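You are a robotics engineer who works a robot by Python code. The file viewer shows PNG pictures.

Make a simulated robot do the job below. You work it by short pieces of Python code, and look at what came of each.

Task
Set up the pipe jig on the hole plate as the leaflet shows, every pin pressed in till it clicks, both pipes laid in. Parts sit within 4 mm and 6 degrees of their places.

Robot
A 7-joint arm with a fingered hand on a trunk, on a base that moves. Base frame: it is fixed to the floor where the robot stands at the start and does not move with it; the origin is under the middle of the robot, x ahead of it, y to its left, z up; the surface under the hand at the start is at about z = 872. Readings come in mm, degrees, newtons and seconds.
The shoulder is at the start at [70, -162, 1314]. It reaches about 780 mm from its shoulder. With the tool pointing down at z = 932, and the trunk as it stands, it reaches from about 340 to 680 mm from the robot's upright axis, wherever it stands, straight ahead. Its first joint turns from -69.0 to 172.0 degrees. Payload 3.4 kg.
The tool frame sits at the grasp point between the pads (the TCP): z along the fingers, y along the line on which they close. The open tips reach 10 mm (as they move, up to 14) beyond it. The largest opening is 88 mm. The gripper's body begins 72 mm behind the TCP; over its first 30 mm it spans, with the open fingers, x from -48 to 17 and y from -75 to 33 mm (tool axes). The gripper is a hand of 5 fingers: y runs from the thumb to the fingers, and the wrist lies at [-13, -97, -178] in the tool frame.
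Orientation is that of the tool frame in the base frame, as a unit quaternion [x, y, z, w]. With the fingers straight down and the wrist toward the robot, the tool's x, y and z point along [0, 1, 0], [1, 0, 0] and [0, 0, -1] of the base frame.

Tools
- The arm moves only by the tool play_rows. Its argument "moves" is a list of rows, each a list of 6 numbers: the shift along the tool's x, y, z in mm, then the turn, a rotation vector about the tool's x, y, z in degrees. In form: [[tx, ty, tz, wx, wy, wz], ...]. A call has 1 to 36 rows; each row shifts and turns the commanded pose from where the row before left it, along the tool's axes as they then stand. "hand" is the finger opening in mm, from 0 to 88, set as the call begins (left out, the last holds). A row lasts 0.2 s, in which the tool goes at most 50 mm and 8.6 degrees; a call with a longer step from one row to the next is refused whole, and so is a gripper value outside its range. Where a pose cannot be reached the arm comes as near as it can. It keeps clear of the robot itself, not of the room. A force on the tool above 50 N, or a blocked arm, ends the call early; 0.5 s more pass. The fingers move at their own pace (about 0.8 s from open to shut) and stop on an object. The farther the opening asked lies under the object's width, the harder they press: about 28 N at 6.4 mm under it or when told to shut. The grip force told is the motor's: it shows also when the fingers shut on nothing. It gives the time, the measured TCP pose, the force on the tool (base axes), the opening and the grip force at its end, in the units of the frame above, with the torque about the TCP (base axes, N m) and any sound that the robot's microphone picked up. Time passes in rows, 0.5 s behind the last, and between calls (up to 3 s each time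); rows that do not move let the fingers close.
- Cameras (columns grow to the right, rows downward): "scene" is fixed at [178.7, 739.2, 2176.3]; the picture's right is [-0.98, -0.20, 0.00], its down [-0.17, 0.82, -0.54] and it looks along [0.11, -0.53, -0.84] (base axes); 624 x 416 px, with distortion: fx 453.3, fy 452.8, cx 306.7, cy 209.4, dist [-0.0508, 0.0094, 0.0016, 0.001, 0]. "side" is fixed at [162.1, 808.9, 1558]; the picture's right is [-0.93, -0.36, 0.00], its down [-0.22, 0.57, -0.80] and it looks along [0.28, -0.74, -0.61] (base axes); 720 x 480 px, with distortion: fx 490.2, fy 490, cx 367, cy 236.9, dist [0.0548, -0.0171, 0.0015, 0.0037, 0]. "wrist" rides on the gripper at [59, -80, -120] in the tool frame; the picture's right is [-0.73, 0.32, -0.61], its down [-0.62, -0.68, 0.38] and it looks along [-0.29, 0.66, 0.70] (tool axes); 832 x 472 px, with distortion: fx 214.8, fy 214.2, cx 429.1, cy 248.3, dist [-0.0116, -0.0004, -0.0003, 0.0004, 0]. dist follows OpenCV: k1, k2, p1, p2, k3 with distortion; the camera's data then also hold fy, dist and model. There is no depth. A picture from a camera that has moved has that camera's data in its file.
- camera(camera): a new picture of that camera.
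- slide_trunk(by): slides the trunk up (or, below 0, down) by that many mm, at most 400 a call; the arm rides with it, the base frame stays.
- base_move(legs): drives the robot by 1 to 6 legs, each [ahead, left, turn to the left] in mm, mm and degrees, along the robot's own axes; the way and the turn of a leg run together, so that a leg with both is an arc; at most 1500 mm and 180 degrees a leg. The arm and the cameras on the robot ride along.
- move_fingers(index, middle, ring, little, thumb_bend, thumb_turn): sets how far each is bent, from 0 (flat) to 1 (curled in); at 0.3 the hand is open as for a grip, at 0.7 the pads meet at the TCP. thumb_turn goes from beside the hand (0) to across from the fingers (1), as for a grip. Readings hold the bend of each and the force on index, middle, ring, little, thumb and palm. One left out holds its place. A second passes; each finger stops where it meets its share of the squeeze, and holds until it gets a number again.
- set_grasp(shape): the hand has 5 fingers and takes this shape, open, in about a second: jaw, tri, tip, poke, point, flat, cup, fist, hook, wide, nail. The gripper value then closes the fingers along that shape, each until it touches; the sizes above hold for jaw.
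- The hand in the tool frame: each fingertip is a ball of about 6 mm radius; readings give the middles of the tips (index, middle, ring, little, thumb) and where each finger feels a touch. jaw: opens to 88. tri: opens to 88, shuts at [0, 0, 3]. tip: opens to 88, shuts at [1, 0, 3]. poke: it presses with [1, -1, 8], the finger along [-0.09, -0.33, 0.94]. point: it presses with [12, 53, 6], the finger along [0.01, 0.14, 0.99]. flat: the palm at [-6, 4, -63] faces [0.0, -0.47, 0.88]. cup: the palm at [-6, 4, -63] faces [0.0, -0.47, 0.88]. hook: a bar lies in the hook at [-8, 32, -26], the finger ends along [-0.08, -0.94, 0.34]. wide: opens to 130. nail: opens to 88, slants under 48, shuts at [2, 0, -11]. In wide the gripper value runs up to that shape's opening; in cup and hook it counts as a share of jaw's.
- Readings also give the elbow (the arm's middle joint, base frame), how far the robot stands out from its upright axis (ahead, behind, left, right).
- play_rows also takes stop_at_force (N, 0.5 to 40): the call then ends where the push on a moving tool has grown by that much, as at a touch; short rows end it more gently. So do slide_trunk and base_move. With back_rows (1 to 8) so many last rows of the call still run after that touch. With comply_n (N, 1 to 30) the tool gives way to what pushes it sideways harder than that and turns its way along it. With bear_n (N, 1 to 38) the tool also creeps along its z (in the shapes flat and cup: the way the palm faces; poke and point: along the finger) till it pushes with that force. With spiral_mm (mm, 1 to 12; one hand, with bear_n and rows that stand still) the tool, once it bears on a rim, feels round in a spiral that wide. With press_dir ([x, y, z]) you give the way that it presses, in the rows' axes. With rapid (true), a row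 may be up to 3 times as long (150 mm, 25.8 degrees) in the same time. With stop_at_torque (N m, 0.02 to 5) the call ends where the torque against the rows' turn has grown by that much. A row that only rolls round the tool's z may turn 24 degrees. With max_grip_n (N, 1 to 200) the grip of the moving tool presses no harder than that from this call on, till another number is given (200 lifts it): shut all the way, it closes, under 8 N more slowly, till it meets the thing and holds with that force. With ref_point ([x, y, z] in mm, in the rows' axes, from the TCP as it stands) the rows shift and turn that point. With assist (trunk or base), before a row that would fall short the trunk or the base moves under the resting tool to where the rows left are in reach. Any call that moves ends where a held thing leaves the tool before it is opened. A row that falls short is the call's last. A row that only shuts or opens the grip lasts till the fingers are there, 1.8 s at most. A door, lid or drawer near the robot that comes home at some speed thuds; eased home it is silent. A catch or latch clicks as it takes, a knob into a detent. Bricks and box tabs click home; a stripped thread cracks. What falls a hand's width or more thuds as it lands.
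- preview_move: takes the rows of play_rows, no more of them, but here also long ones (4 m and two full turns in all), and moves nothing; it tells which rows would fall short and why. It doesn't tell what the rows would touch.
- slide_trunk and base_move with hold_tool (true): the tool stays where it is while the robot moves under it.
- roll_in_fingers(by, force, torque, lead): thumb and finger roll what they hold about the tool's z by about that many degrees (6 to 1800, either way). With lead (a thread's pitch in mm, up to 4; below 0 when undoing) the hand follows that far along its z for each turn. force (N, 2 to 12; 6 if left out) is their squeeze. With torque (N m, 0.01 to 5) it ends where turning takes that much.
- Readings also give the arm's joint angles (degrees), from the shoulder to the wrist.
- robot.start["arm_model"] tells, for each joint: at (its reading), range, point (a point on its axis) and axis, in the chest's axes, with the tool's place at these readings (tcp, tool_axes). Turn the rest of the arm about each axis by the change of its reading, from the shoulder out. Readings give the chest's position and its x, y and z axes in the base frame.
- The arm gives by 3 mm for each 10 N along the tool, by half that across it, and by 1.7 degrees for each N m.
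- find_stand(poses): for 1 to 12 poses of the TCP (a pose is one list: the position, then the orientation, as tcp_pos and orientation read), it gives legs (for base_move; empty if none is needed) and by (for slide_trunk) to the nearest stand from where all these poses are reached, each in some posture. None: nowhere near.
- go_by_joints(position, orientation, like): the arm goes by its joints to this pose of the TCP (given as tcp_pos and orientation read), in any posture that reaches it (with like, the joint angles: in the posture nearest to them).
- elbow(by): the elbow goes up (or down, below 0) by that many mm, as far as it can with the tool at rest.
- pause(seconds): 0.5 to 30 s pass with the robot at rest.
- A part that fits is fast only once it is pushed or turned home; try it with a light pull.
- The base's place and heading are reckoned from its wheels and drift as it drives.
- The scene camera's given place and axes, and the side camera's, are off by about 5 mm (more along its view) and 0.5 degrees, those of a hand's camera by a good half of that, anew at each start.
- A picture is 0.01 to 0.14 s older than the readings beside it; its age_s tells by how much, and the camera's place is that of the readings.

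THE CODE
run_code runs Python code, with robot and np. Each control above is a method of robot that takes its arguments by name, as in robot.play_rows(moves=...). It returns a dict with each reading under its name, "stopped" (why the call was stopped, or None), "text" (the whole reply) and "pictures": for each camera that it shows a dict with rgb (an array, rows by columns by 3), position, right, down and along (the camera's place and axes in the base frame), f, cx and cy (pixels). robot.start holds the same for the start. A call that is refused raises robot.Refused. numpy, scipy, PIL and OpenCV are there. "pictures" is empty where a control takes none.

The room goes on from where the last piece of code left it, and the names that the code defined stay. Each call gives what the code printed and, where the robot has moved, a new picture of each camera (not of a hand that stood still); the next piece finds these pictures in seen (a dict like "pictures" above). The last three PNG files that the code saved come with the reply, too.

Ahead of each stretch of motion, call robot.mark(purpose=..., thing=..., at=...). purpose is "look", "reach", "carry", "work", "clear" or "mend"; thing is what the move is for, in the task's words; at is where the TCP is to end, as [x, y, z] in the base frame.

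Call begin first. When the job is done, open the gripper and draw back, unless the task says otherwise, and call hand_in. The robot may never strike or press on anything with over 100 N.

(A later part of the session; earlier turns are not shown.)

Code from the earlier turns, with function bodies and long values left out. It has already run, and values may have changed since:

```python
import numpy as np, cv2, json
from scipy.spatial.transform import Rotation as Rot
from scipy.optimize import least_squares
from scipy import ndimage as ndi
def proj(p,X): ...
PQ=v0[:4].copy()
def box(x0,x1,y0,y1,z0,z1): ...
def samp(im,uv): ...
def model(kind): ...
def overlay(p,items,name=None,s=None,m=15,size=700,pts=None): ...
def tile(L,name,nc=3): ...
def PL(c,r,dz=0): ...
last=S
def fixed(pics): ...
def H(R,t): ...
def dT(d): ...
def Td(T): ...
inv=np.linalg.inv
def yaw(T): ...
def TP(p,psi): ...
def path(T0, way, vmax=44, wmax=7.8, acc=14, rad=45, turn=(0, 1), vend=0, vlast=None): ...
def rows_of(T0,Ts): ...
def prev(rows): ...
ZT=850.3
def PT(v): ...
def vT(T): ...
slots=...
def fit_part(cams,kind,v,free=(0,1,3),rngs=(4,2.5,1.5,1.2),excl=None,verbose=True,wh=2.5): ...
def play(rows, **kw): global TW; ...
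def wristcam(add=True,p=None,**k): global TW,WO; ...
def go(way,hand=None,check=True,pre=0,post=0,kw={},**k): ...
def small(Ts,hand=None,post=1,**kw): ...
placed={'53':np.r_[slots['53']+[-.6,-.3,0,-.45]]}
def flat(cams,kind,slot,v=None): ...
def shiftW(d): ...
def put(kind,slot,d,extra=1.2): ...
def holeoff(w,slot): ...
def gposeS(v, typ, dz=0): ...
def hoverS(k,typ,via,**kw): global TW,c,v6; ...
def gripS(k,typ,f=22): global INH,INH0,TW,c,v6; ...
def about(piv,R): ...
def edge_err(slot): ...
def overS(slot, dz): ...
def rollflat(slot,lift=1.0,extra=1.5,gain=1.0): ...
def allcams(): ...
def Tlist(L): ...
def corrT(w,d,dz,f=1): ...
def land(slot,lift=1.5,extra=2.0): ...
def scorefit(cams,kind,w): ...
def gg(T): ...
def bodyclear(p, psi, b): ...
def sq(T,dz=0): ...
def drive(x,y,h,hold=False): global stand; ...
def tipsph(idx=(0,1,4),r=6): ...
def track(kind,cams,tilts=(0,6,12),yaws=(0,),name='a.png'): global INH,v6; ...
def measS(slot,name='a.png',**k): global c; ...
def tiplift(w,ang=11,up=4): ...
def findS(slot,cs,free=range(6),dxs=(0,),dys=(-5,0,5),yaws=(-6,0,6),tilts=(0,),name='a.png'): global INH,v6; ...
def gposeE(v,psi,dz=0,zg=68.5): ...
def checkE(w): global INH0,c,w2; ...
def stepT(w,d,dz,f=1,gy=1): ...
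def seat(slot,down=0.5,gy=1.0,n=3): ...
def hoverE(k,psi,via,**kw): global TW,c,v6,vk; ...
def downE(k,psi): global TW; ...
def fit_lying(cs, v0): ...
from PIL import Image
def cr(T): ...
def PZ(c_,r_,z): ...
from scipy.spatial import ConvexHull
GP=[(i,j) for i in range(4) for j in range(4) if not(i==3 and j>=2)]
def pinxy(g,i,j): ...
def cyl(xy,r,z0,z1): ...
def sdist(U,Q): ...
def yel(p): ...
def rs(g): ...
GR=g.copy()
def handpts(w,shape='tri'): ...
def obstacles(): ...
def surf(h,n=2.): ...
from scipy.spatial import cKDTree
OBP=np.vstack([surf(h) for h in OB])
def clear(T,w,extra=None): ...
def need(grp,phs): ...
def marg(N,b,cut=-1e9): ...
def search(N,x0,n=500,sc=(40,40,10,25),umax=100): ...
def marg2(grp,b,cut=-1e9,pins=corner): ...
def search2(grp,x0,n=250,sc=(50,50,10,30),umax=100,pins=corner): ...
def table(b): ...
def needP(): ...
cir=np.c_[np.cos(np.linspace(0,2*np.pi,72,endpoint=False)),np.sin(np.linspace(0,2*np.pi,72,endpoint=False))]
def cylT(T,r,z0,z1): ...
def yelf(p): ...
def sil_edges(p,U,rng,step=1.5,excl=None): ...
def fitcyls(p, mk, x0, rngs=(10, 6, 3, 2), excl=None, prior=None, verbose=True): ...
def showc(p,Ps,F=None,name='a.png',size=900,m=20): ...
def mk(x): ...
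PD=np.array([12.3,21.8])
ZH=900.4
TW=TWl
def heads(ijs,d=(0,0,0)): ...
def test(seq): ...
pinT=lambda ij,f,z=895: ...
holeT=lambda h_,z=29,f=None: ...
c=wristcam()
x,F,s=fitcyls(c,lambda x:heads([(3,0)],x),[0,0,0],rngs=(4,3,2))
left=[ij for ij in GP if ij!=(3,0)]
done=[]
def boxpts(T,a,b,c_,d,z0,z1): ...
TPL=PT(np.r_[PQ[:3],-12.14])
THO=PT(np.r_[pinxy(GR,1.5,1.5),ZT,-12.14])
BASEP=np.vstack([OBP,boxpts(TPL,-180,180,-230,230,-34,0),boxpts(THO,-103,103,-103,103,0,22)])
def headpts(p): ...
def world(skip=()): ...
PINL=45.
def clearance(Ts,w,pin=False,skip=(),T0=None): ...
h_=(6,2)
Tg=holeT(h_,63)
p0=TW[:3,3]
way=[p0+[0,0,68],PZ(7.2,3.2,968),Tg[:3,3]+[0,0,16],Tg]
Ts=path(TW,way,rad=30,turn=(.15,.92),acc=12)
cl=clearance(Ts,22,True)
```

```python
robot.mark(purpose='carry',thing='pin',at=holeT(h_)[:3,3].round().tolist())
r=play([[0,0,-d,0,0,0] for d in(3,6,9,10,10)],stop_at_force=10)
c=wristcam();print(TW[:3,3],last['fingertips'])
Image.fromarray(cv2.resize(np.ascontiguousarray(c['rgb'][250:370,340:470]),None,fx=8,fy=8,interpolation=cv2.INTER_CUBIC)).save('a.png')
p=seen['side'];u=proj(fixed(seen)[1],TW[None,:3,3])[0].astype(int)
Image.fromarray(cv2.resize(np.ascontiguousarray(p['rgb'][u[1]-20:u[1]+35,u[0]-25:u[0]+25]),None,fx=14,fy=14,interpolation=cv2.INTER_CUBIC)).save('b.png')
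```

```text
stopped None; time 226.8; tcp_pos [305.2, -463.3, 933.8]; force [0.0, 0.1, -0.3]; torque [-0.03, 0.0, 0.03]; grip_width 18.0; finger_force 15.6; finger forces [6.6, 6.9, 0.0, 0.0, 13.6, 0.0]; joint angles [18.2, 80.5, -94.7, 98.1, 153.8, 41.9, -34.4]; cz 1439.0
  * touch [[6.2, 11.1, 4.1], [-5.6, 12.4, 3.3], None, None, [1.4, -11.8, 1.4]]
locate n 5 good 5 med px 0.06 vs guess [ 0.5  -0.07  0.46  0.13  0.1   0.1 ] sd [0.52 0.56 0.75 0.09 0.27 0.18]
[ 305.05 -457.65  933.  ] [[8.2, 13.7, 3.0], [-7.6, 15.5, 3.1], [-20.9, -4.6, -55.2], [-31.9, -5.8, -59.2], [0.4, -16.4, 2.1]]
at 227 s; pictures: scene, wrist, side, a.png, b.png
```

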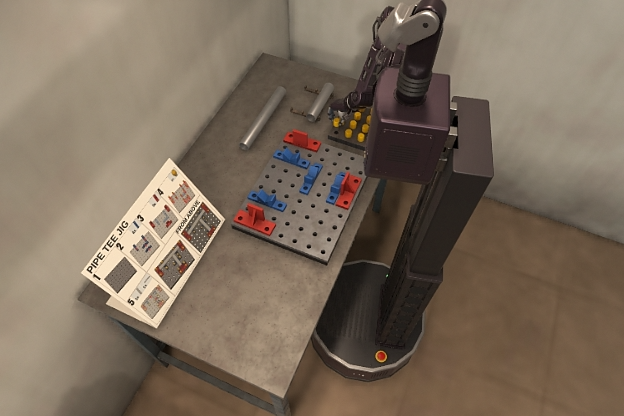

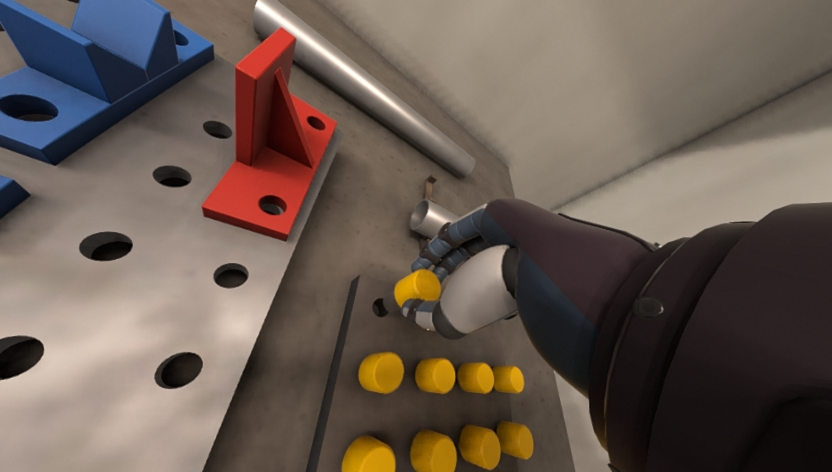

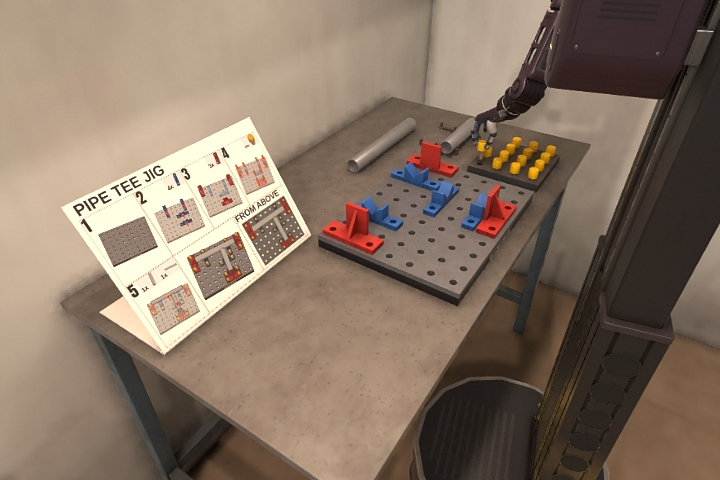

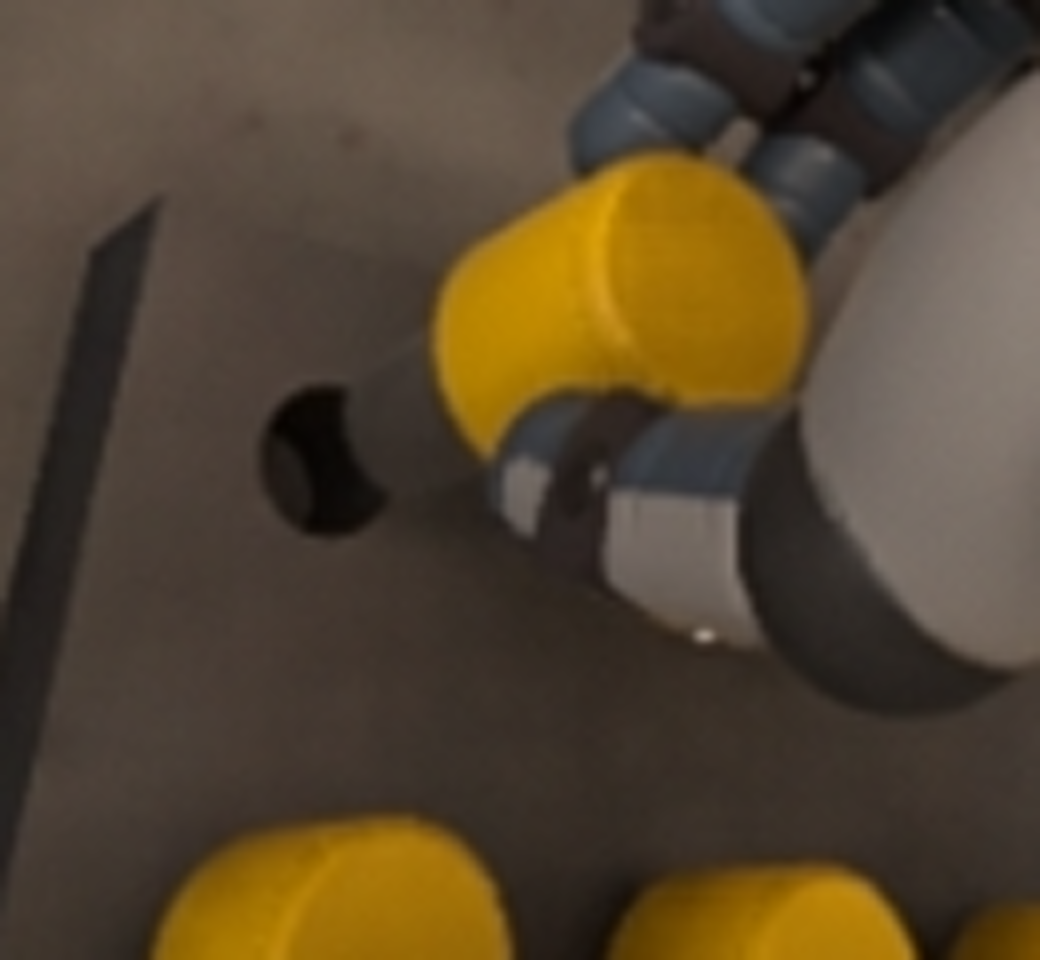

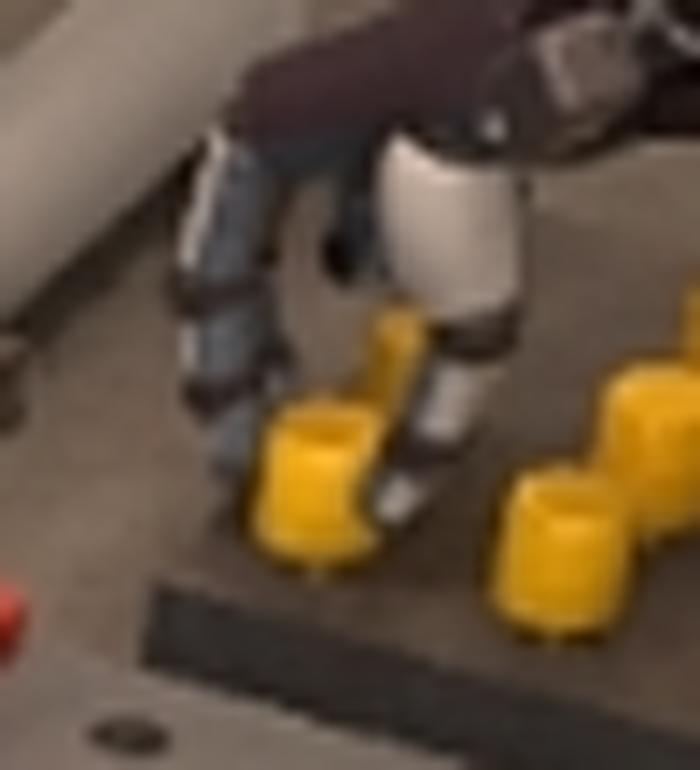

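```python
def pinH(x): return H(Rot.from_rotvec(np.radians([x[3],x[4],0])).as_matrix(),x[:3])   # in tool axes, origin at grip level, z down the shank
HZ=(-9.,12.8)
def headP(x,T=None): return cylT((TW if T is None else T)@pinH(x),PD[0],*HZ)
def shankP(x,L,r=7.8,T=None): return cylT((TW if T is None else T)@pinH(x),r,HZ[1]+1,L)
def fitpin(c,x0=(0,.8,2.6,0,0),prior=(.05,.05,.05,.05,.05),rngs=(5,3,2,1.5),verbose=True):
    x,F,s=fitcyls(c,lambda x:[headP(x)],np.array(x0,float),rngs=rngs,prior=np.array(prior),verbose=verbose)
    return x,F,np.sqrt(np.diag(inv(s.jac.T@s.jac)))*.2
xp,F,sd=fitpin(c);print(sd)
ims=[]
for L_ in(36,39,42):
    ims.append(showc(c,[headP(xp),shankP(xp,L_)],F,name=None,size=600,m=12))
tile([np.clip(255*(i/255.)**.6,0,255).astype(np.uint8) for i in ims],'a.png')
```

```text
fit [ 0.9   0.45  1.23 -1.96 -1.48] n [64] mad 0.11
[0.19 0.3  0.37 1.04 0.63]
at 227 s; pictures: a.png
```

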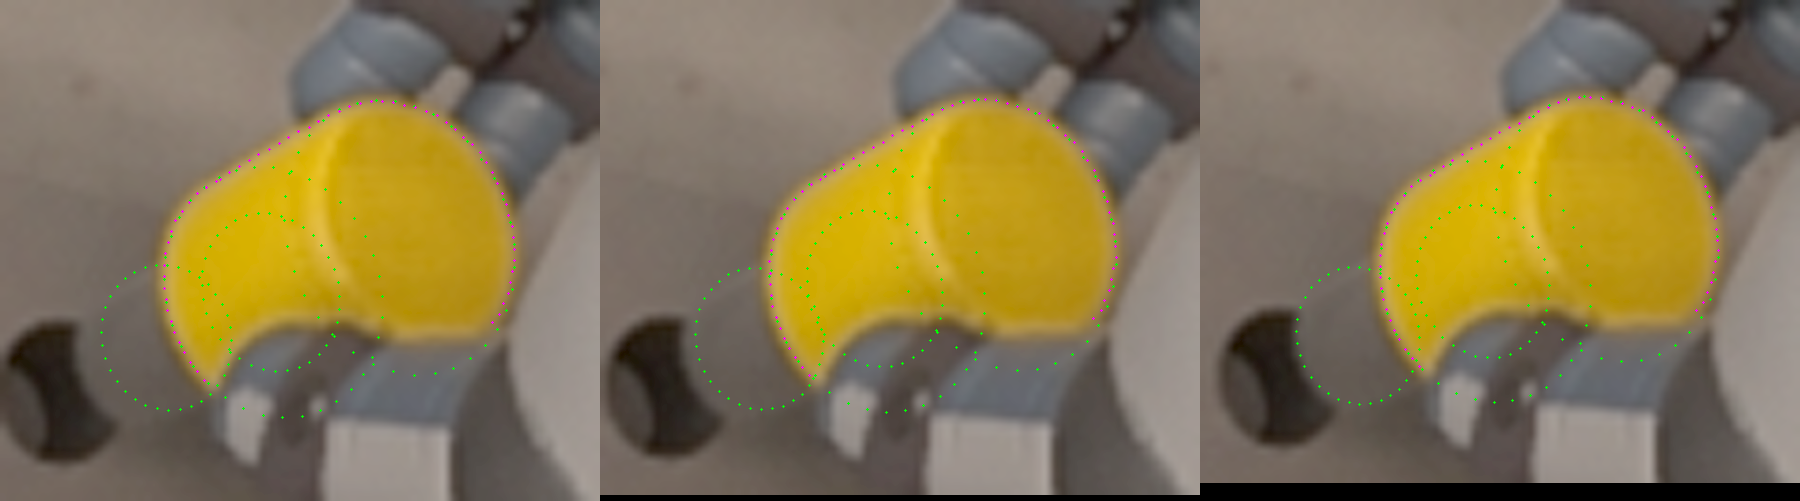

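```python
way=[TW[:3,3]+[0,0,28],PZ(7.2,3.2,966),Tg[:3,3]+[0,0,16],Tg]
go(way,rad=30,turn=(.05,.92),acc=12,post=1)
c=wristcam();print(TW[:3,3],yaw(TW),TW[:3,2],'target',Tg[:3,3])
xp,F,sd=fitpin(c)
v_=flat([c],'V','61',placed['61'])
def ring(p,r): return np.c_[p[:2]+r*cir,np.full(len(cir),p[2])]
def parthole(slot,h_):
    T=PT(placed[slot]);return min([(T@[s,0,12.2,1])[:3] for s in(-50,50)],key=lambda a:np.linalg.norm(a-PL(*h_)))
im=showc(c,[headP(xp),shankP(xp,43),ring(parthole('61',h_),8.1)],F,name=None,size=800,m=15)
im0=showc(c,[headP(xp)[:2],shankP(xp,43)[:1],ring(parthole('61',h_),8.1)[::36]],None,name=None,size=800,m=35)
tile([im,im0],'a.png')
```

```text
stopped None; time 231.5; tcp_pos [393.8, -274.0, 948.1]; force [0.3, 0.7, -0.5]; torque [0.0, 0.0, 0.02]; grip_width 18.0; finger_force 16.4; finger forces [8.2, 8.5, 0.0, 0.0, 13.9, 0.0]; joint angles [71.8, 59.3, -140.6, 88.4, 7.8, 18.9, 38.9]; cz 1443.1
  * touch [[4.2, 11.5, 2.9], [-6.4, 12.0, 2.3], None, None, [0.5, -12.4, 2.6]]
rows 20 W [ 392.86 -267.98  947.67] yaw 75.86
locate n 30 good 30 med px 0.08 vs guess [ 0.53  2.7  -0.96  0.04  0.04  0.37] sd [0.17 0.1  0.07 0.02 0.04 0.02]
[ 393.91 -270.52  947.61] 75.61531869884493 [-0.  0. -1.] target [ 392.86 -267.98  947.67]
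fit [ 1.79 -1.26 -1.38 -2.82 -1.07] n [54] mad 0.12
61 flat OFF [-0.38 -1.24  0.   -1.18] holes [array([-0.15, -0.23]), array([-0.6 , -2.24])]
at 232 s; pictures: scene, wrist, side, a.png
```

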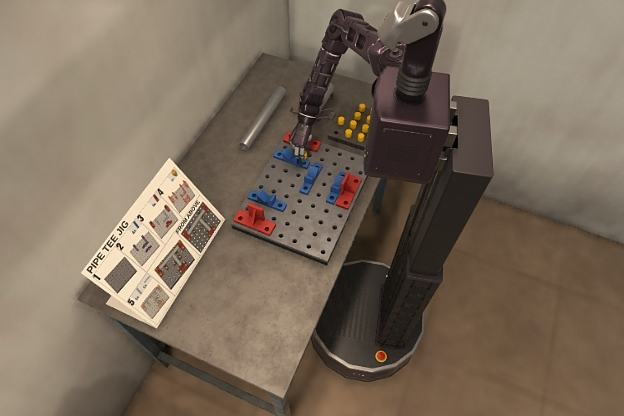

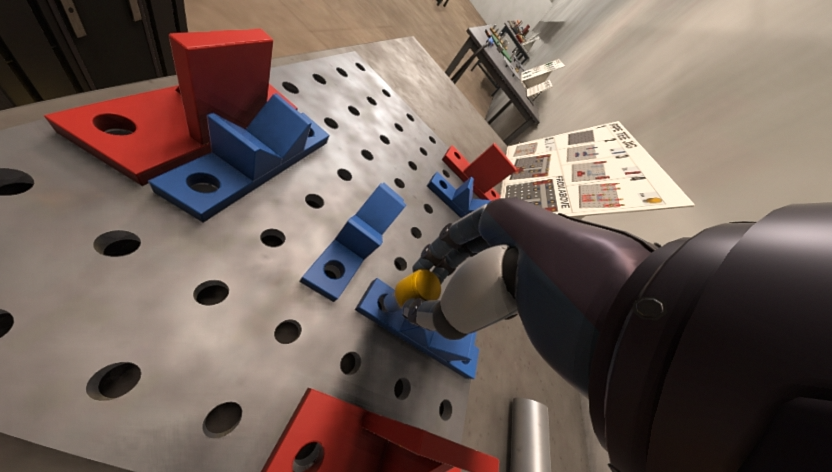

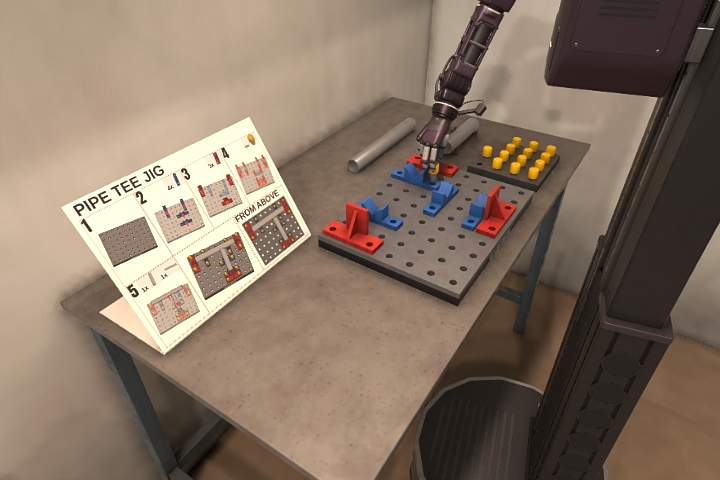

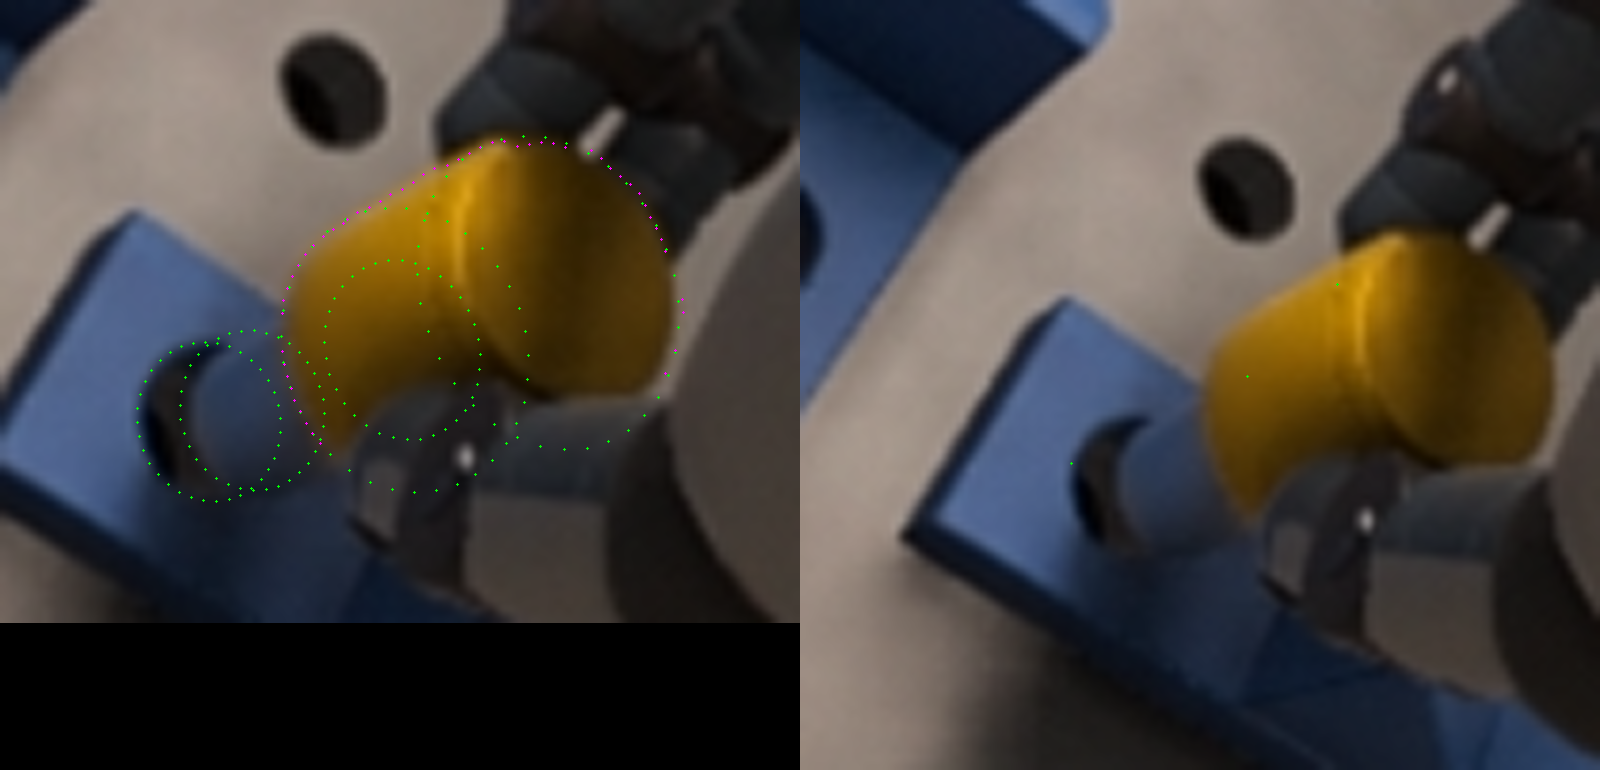

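```python
SL,SR=42.5,7.6
def shank_edges(p,x,rng,thr=7):
    U=proj(p,shankP(x,SL,SR));Uh=proj(p,headP(x))
    h=ConvexHull(U);V=U[h.vertices];V=np.vstack([V,V[:1]]);s=np.r_[0,np.cumsum(np.linalg.norm(np.diff(V,axis=0),axis=1))]
    t=np.arange(0,s[-1],1.);f=lambda t:np.c_[np.interp(t%s[-1],s,V[:,0]),np.interp(t%s[-1],s,V[:,1])]
    uv=f(t);tv=f(t+1)-f(t-1);tv/=np.linalg.norm(tv,axis=1)[:,None];nv=np.c_[tv[:,1],-tv[:,0]];nv*=np.sign(((uv-U.mean(0))*nv).sum(1))[:,None]
    th=proj(p,(TW@np.r_[.4,-16.4,2.5,1])[None,:3])[0]
    ok=(sdist(Uh,uv)>2.5)&(np.linalg.norm(uv-th,axis=1)>13);uv,nv,tv=uv[ok],nv[ok],tv[ok]
    im=p['rgb'].astype(np.float32);ss=np.arange(-rng,rng+.01,.125);Q=uv[:,None]+nv[:,None]*ss[None,:,None]
    D=sum(samp(im,Q+tv[:,None]*o+nv[:,None]*.7)-samp(im,Q+tv[:,None]*o-nv[:,None]*.7) for o in(-.7,0,.7))/3
    G=ndi.gaussian_filter1d(np.linalg.norm(D,axis=2),3,axis=1,mode='nearest')
    pk=(G[:,1:-1]>G[:,:-2])&(G[:,1:-1]>=G[:,2:])&(G[:,1:-1]>thr)
    sc=np.where(pk,np.sqrt(G[:,1:-1])*np.exp(-.5*(ss[1:-1]/(rng*.6))**2),0);k=sc.argmax(1)+1
    return (uv+nv*ss[k][:,None])[sc.max(1)>0]
def fitpin2(p,x0,sig=(.6,.6,.5,2.5,2.5,.5),verbose=True):
    x0=np.r_[x0[:5],0.];x=x0.copy();sig=np.array(sig)
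    for i,rg in enumerate((5,3,2.5,2,1.5)):
        Fh=sil_edges(p,proj(p,headP(x)),rg);Fs=shank_edges(p,x,min(rg,2.5)) if i>1 else np.zeros((0,2));fs=max(.35,rg/6)
        def r(x):
            e=np.r_[sdist(proj(p,headP(x)),Fh)-x[5],sdist(proj(p,shankP(x,SL,SR)),Fs) if len(Fs) else []]
            return np.r_[np.sign(e)*fs*np.sqrt(np.log1p((e/fs)**2))/.45,(x-x0)/sig]
        s=least_squares(r,x);x=s.x
    tip=(pinH(x)@[0,0,SL,1])[:3]
    if verbose: print('pin',x,'n',len(Fh),len(Fs),'tip in tool',tip)
    return x,[Fh,Fs],tip
for SL in(41,42.5,44):
    xp,F,tip=fitpin2(c,[.2,.6,2.,0,0])
SL=42.5;xp,F,tip=fitpin2(c,[.2,.6,2.,0,0])
print('tip - hole',(TW@np.r_[tip,1])[:3]-parthole('61',h_))
showc(c,[headP(xp),shankP(xp,SL,SR),ring(parthole('61',h_),8.1)],F,size=1000,m=10)
```

```text
pin [ 0.18  0.84  1.84 -0.16 -1.07  0.58] n 51 28 tip in tool [-0.58  0.95 42.83]
pin [ 0.24  0.83  1.84 -1.08 -1.83  0.59] n 50 28 tip in tool [-1.12  1.63 44.32]
pin [ 0.21  0.72  1.91 -2.24 -2.33  0.68] n 48 28 tip in tool [-1.57  2.44 45.84]
pin [ 0.24  0.83  1.84 -1.08 -1.83  0.59] n 50 28 tip in tool [-1.12  1.63 44.32]
tip - hole [ 2.4  -0.58  6.43]
at 232 s; pictures: a.png
```

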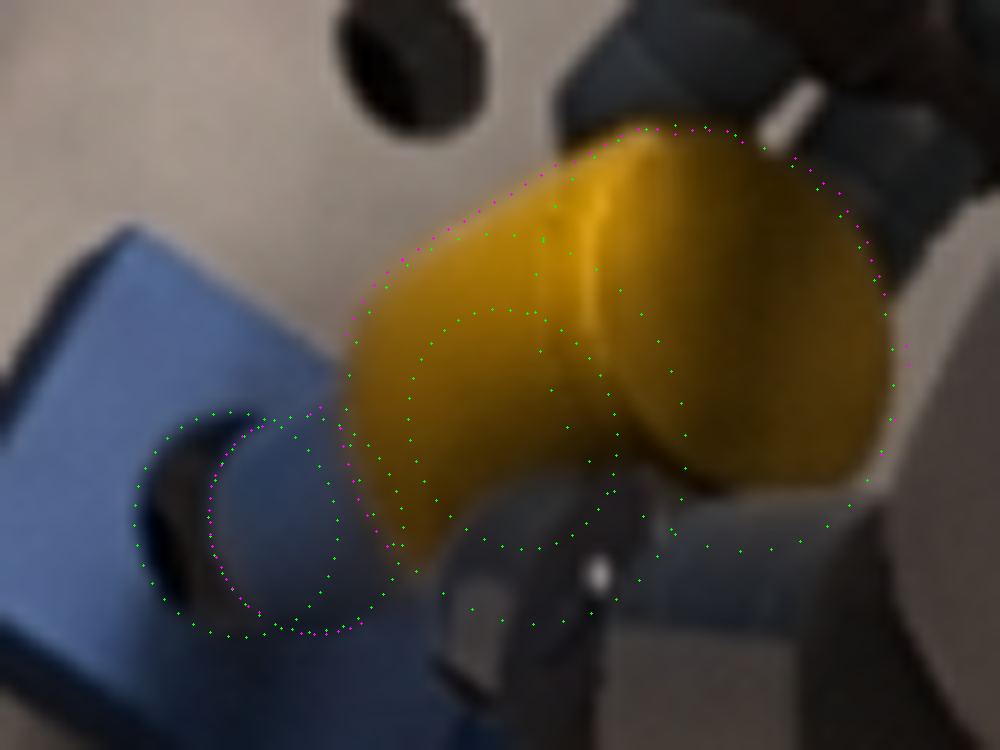

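```python
SL=40.6
robot.mark(purpose='work',thing='pin',at=holeT(h_,28)[:3,3].round().tolist())
d=np.array([-1.6,1.13,0])
Ts=[shiftW(d*f+[0,0,-z]) for f,z in((.8,1),(1,3),(1,5.5),(1,8),(1,11),(1,15),(1,19),(1,23),(1,27),(1,30),(1,32),(1,34))]
r=small(Ts,post=0,stop_at_force=5)
c=wristcam();print(TW[:3,3]-PL(*h_),last['fingertips'])
xp,F,tip=fitpin2(c,[.2,.6,2.,0,0])
showc(c,[headP(xp),ring(parthole('61',h_),8.1)],F[:1],size=800,m=30)
```

```text
stopped stopped in row 9: the force on the tool changed by as much as was asked; the commanded pose now lies on the row's line, as far along as the tool got; time 233.8; tcp_pos [392.0, -272.4, 930.3]; force [0.0, 1.1, -3.3]; torque [-0.01, 0.02, 0.0]; grip_width 16.9; finger_force 15.7; finger forces [7.9, 8.2, 0.1, 0.0, 12.7, 0.0]; joint angles [64.6, 58.7, -133.3, 84.6, 2.8, 19.4, 41.9]; cz 1440.8
  * touch [[4.4, 11.8, 3.0], [-5.9, 11.6, 2.3], None, None, [-0.3, -11.6, 2.2]]
  * stopped in row 9 the force on the tool changed by as much as was asked; the commanded pose now lies on the row's line, as far along as the tool got
  (pose from readings) [-0.46  1.07 16.1 ]
locate n 29 good 29 med px 0.10 vs guess [-0.48  1.52  1.22  0.06 -0.02  0.03] sd [0.14 0.09 0.06 0.02 0.04 0.02]
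[-0.29 -0.81 43.32] [[7.5, 13.4, 3.1], [-8.1, 13.9, 3.0], [-20.4, -4.6, -55.4], [-31.9, -5.8, -59.2], [-0.7, -16.3, 1.9]]
pin [ 0.13  0.57  2.03 -2.43 -2.12  0.32] n 57 16 tip in tool [-1.37  2.29 42.56]
at 234 s; pictures: scene, wrist, side, a.png
```

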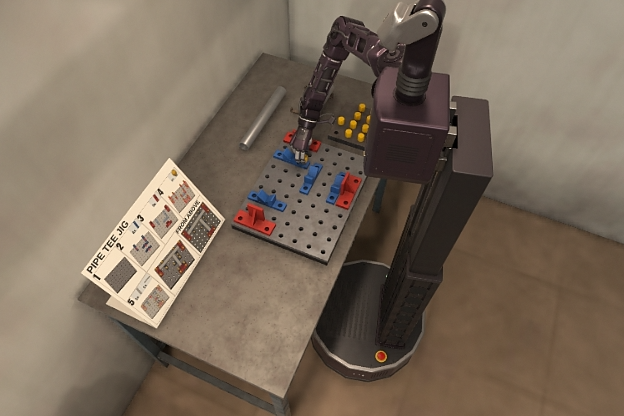

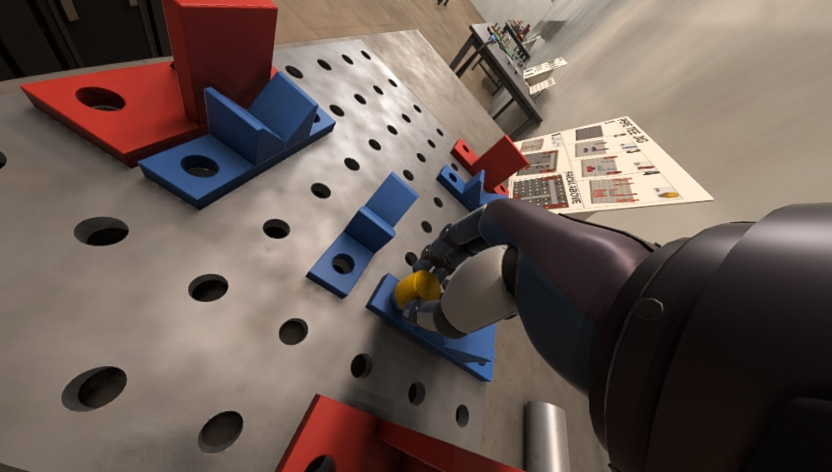

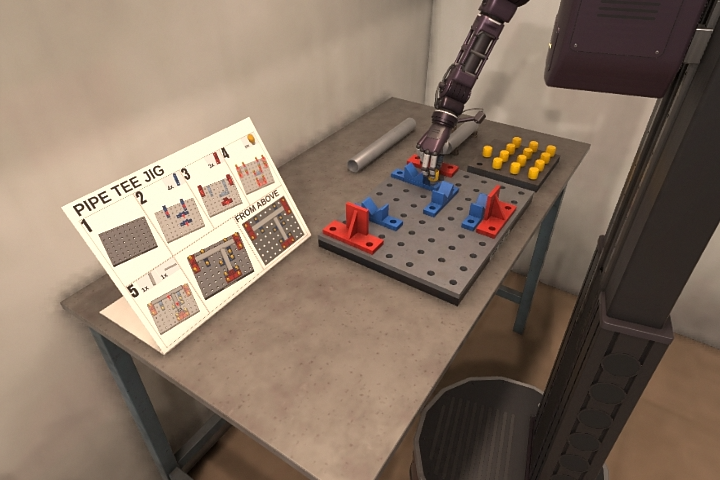

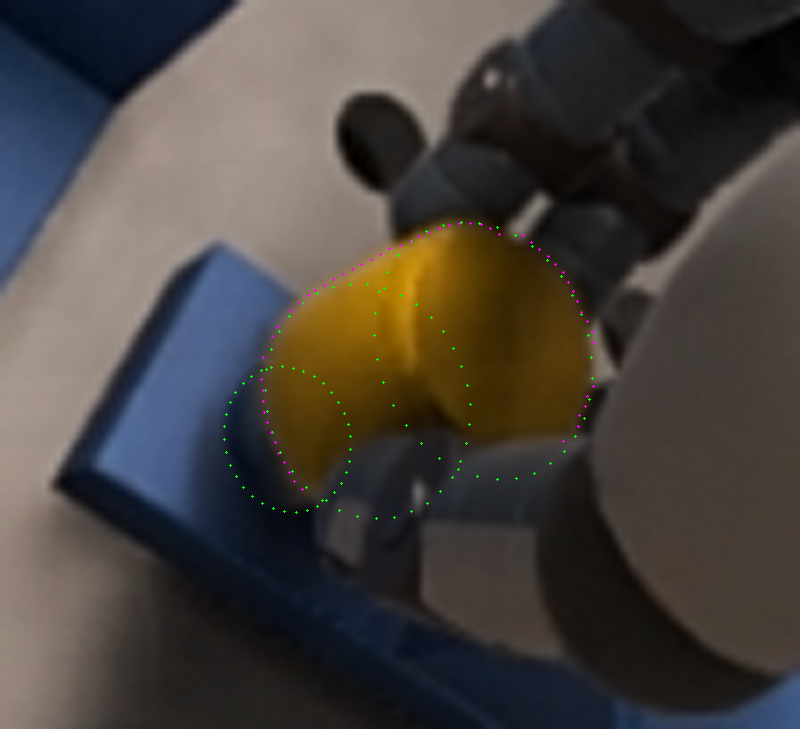

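```python
w=fit_part([c],'V',np.r_[placed['61'],0,0],free=range(6),rngs=(4,2.5,1.5,1.2));print(w[:4]-slots['61'],w[4:])
print([(PT(w)@[s,0,0,1]-PT(slots['61'])@[s,0,0,1])[:3] for s in(-50,50)])
cs=allcams()
tile([overlay(p,[(model('V'),w)],size=700,m=10) for p in cs[::2]],'a.png')
print(last['text'])
```

```text
V [ 441.24 -279.64  884.58  -13.55   -0.42   -0.19] n [190] mad 0.19
[-0.5  -1.14 -0.09 -1.41] [-0.42 -0.19]
[array([-0.23,  0.06, -0.26]), array([-0.78, -2.34,  0.08])]
time: 233.8
tcp_pos: [392.0, -272.4, 930.3]
orientation: [0.126, 0.992, 0.001, -0.003]
force: [0.0, 1.1, -3.3]
torque: [-0.01, 0.02, 0.0]
grip_width: 16.9
finger_force: 15.7
shape: tri
bend: [0.63, 0.63, 1.0, 1.0, 0.62, 1.0]
finger forces: [7.9, 8.2, 0.1, 0.0, 12.7, 0.0]
fingertips: [[7.5, 13.4, 3.1], [-8.1, 13.9, 3.0], [-20.4, -4.6, -55.4], [-31.9, -5.8, -59.2], [-0.7, -16.3, 1.9]]
touch: [[4.4, 11.8, 3.0], [-5.9, 11.6, 2.3], -, -, [-0.3, -11.6, 2.2]]
joint angles: [64.6, 58.7, -133.3, 84.6, 2.8, 19.4, 41.9]
elbow: [286.5, -421.7, 1345.9]
joints allow a turn about the tool's z of: [30.0, -230.0]
trunk travel left (down, up): [-928.0, 12.0]
robot x, y, heading: [58.3, -11.3, 1.2]
stands out: [386.0, 261.0, 261.0, 488.0]
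chest position: [57.2, -14.8, 1440.8]
chest axes: [[0.9998, 0.0201, -0.0006], [-0.0201, 0.9998, 0.0023], [0.0006, -0.0023, 1.0]]
stopped in row 9: the force on the tool changed by as much as was asked; the commanded pose now lies on the row's line, as far along as the tool got
at 234 s; pictures: a.png
```

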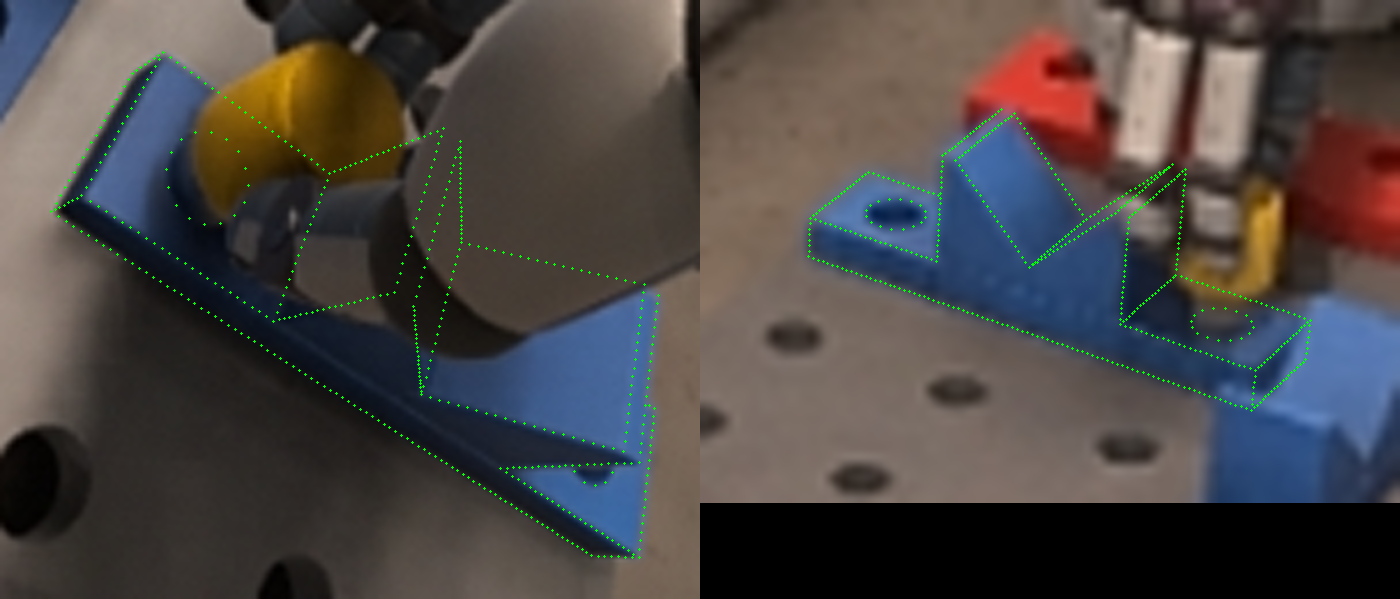

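```python
r=play([[0]*6]*7,bear_n=18,max_grip_n=24)
print(r['text'])
c=wristcam();print(TW[:3,3]-PL(*h_),last['fingertips'])
xp,F,tip=fitpin2(c,[.2,.6,1.,0,0],sig=(.6,.6,3,2,2,.5))
print('head top above plate',(TW@pinH(xp)@[0,0,HZ[0],1])[:3]-PL(*h_))
showc(c,[headP(xp),ring(parthole('61',h_),8.1)],F[:1],size=800,m=30)
```

```text
stopped None; time 235.4; tcp_pos [391.3, -272.7, 917.7]; force [-0.2, -1.2, 7.8]; torque [0.0, 0.0, 0.04]; grip_width 16.4; finger_force 23.7; finger forces [12.5, 13.4, 0.0, 0.0, 23.5, 0.0]; joint angles [60.9, 57.4, -130.5, 81.3, 3.8, 20.6, 40.2]; cz 1441.4
  * mean force [0.72, -0.14, 7.71]
  * touch [[4.7, 11.3, 3.3], [-5.8, 12.6, 3.8], None, None, [-0.3, -11.7, 2.4]]
  (pose from readings) [ -1.56  -0.11 -10.68]
time: 235.4
tcp_pos: [391.3, -272.7, 917.7]
orientation: [0.126, 0.992, 0.001, -0.001]
force: [-0.2, -1.2, 7.8]
mean force: [0.72, -0.14, 7.71]
torque: [0.0, 0.0, 0.04]
grip_width: 16.4
finger_force: 23.7
shape: tri
bend: [0.64, 0.63, 1.0, 1.0, 0.61, 1.0]
finger forces: [12.5, 13.4, 0.0, 0.0, 23.5, 0.0]
fingertips: [[7.5, 13.4, 3.1], [-8.1, 13.9, 3.0], [-20.4, -4.6, -55.4], [-31.9, -5.8, -59.2], [-1.2, -15.3, 1.9]]
touch: [[4.7, 11.3, 3.3], [-5.8, 12.6, 3.8], -, -, [-0.3, -11.7, 2.4]]
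joint angles: [60.9, 57.4, -130.5, 81.3, 3.8, 20.6, 40.2]
elbow: [285.0, -416.2, 1338.2]
joints allow a turn about the tool's z of: [30.0, -230.0]
trunk travel left (down, up): [-928.0, 12.0]
robot x, y, heading: [58.3, -11.3, 1.2]
stands out: [385.0, 261.0, 261.0, 483.0]
chest position: [56.4, -13.5, 1441.4]
chest axes: [[0.9998, 0.0201, 0.0002], [-0.0201, 0.9998, 0.0016], [-0.0002, -0.0016, 1.0]]
locate n 29 good 29 med px 0.09 vs guess [0.07 1.   1.3  0.19 0.02 0.11] sd [0.12 0.08 0.05 0.01 0.03 0.02]
[-0.97 -0.5  31.52] [[7.5, 13.4, 3.1], [-8.1, 13.9, 3.0], [-20.4, -4.6, -55.4], [-31.9, -5.8, -59.2], [-1.2, -15.3, 1.9]]
pin [-0.01  0.51  0.26 -2.36 -2.32  0.29] n 53 11 tip in tool [-1.66  2.18 40.8 ]
head top above plate [-1.26 -0.33 40.25]
at 235 s; pictures: scene, wrist, side, a.png
```

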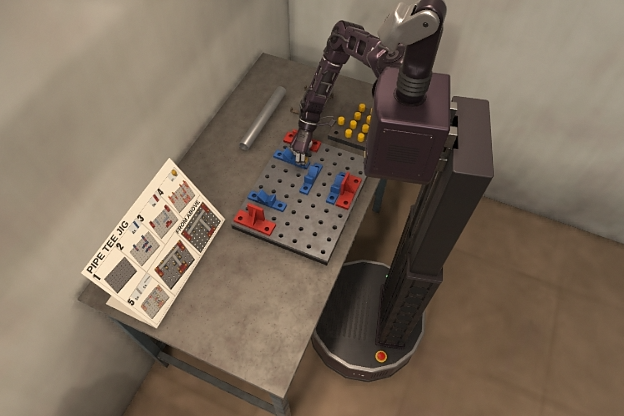

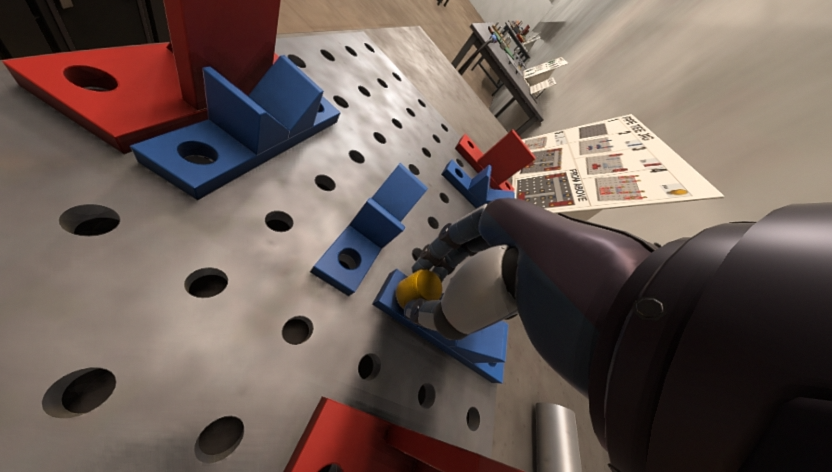

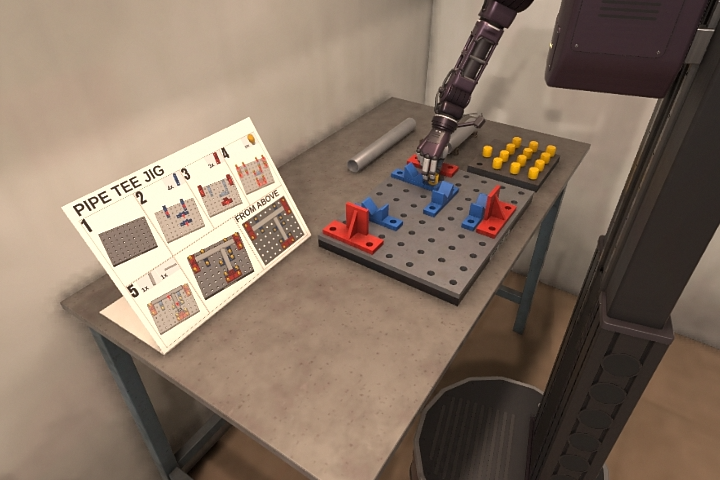

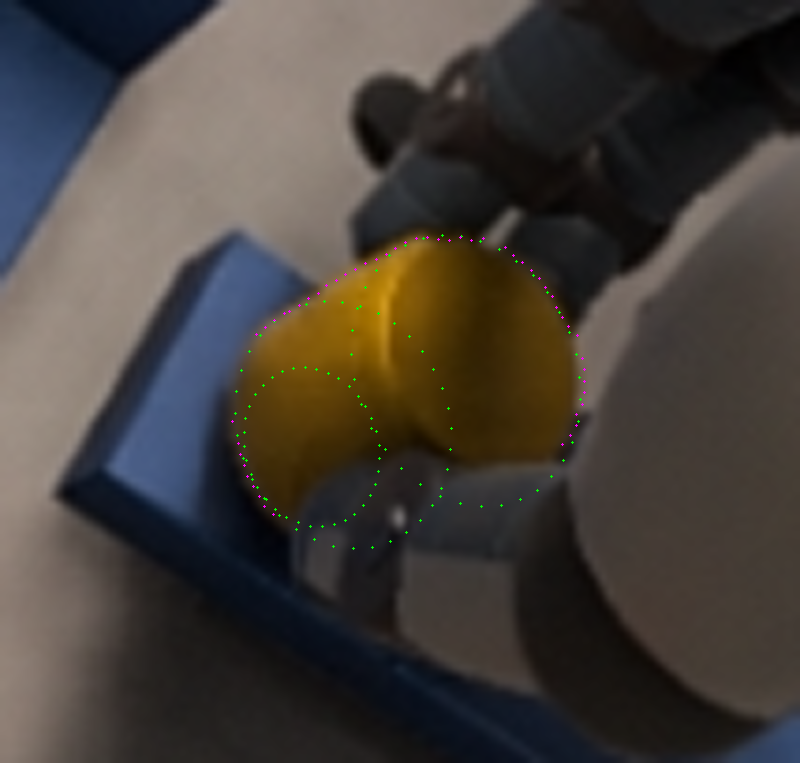

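```python
r=play([[0]*6]*8,bear_n=22)
c=wristcam();print(TW[:3,3]-PL(*h_),last['fingertips'])
xp,F,tip=fitpin2(c,[.2,.6,0.,0,0],sig=(.6,.6,3,2,2,.5))
print('head top above plate',(TW@pinH(xp)@[0,0,HZ[0],1])[:3]-PL(*h_))
showc(c,[headP(xp),ring(parthole('61',h_),8.1)],F[:1],size=800,m=30)
```

```text
stopped None; time 237.3; tcp_pos [392.8, -272.8, 910.9]; force [0.4, -3.0, 19.6]; torque [0.02, -0.04, 0.01]; grip_width 17.6; finger_force 24.1; finger forces [12.9, 13.8, 0.0, 0.1, 26.3, 0.1]; joint angles [59.1, 56.7, -129.1, 79.4, 4.4, 21.4, 39.4]; cz 1441.6
  * mean force [0.66, -2.22, 16.67]
  * touch [[5.5, 11.4, 2.5], [-5.7, 10.4, 4.1], None, None, [-0.9, -11.9, 2.0]]
  * heard snap
  (pose from readings) [ 0.87 -0.28 -5.74]
locate n 26 good 26 med px 0.10 vs guess [-0.42 -0.25 -0.21  0.07 -0.03  0.01] sd [0.14 0.08 0.06 0.02 0.04 0.02]
[-0.76 -0.59 25.76] [[7.6, 12.8, 2.1], [-8.2, 14.1, 2.7], [-20.4, -4.6, -55.4], [-31.9, -5.8, -59.2], [-1.1, -15.9, 2.1]]
pin [ 0.17  0.32 -1.36  1.96  2.07 -0.22] n 43 16 tip in tool [ 1.64 -1.06 39.19]
head top above plate [-0.48 -0.1  36.11]
at 237 s; pictures: scene, wrist, side, a.png
```

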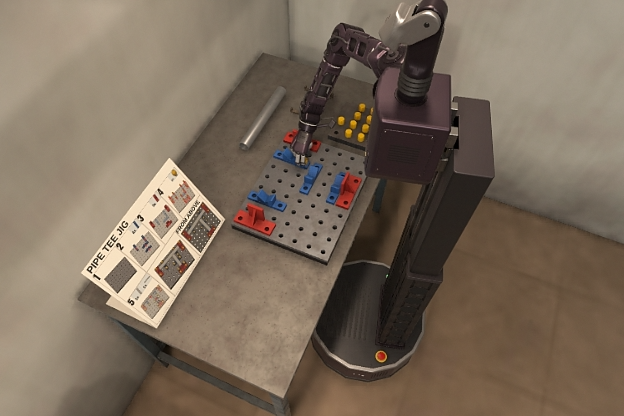

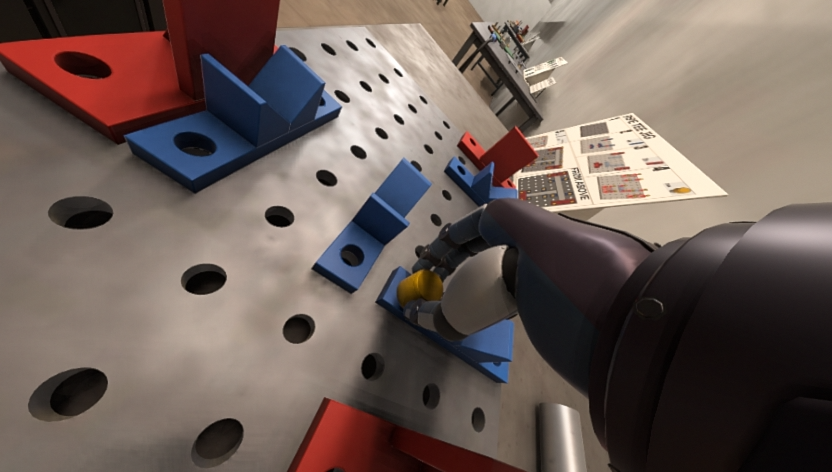

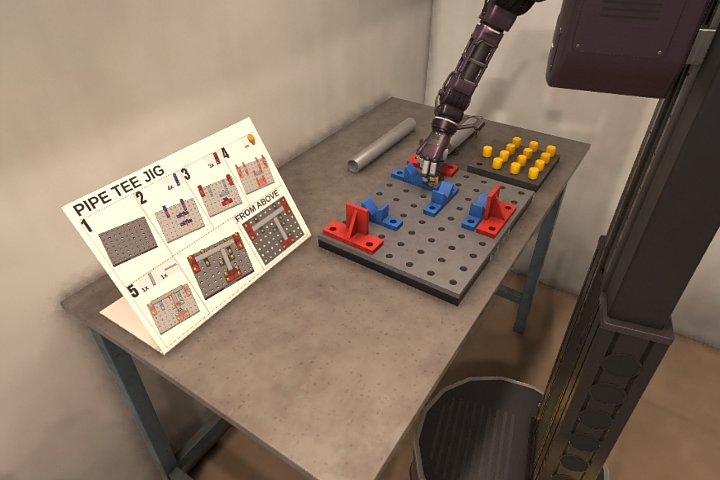

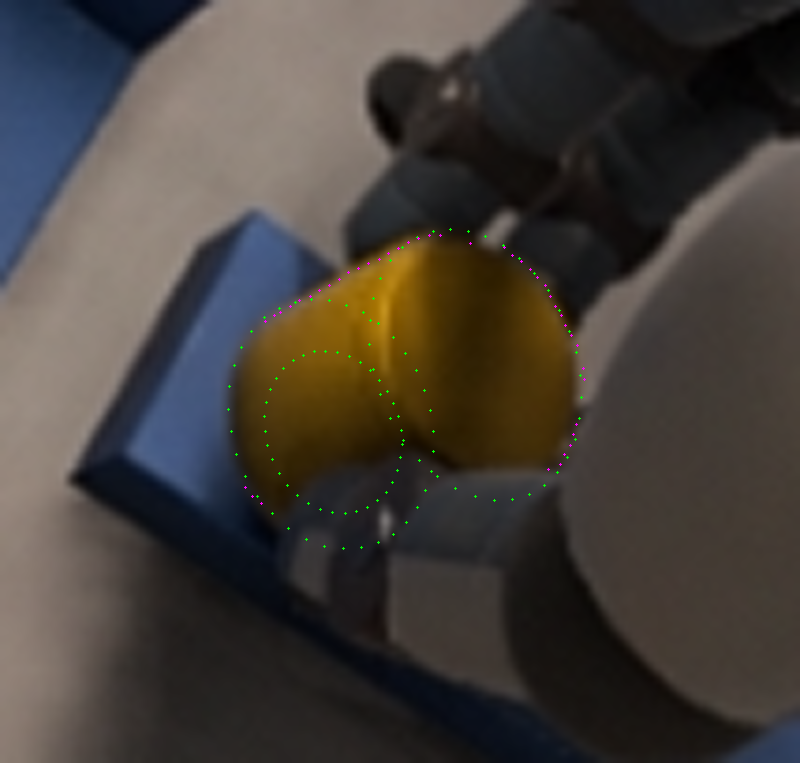

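```python
z0=TW[2,3]
r=play([[0,0,-d,0,0,0] for d in(4.5,4.5,3)]+[[0]*6]*2)
c=wristcam();print(TW[:3,3]-PL(*h_),last['fingertips'])
def headtop(c,h_):
    x,F,s=fitcyls(c,lambda x:[cylT(H(np.eye(3),PL(*h_,x[0])),x[1],-PD[1],0)],np.array([35.5,PD[0]]),rngs=(6,3,2),prior=np.array([.01,1.]),verbose=False)
    return x.round(1),len(F[0])
print(headtop(c,h_))
```

```text
stopped None; time 238.4; tcp_pos [391.3, -274.8, 913.6]; force [0.9, 0.4, -5.8]; torque [0.05, -0.03, 0.0]; grip_width 16.2; finger_force 24.4; finger forces [12.2, 11.7, 0.1, 0.0, 20.0, 0.0]; joint angles [60.2, 57.2, -130.1, 80.8, 3.8, 20.7, 40.1]; cz 1441.5
  * mean force [1.4, 0.96, -6.03]
  * touch [[5.2, 11.7, 3.4], [-5.7, 12.2, 3.9], None, None, [-0.9, -10.8, 2.3]]
  (pose from readings) [-0.92 -2.48 -9.27]
locate n 28 good 28 med px 0.09 vs guess [ 0.35 -0.54  1.7   0.05  0.08 -0.01] sd [0.13 0.07 0.05 0.01 0.03 0.02]
[-0.81 -1.56 27.88] [[7.6, 13.8, 2.8], [-8.0, 14.4, 2.5], [-20.4, -4.6, -55.4], [-31.9, -5.8, -59.2], [-0.4, -14.7, 0.9]]
(array([34.5, 12.6]), 44)
at 238 s; pictures: scene, wrist, side
```

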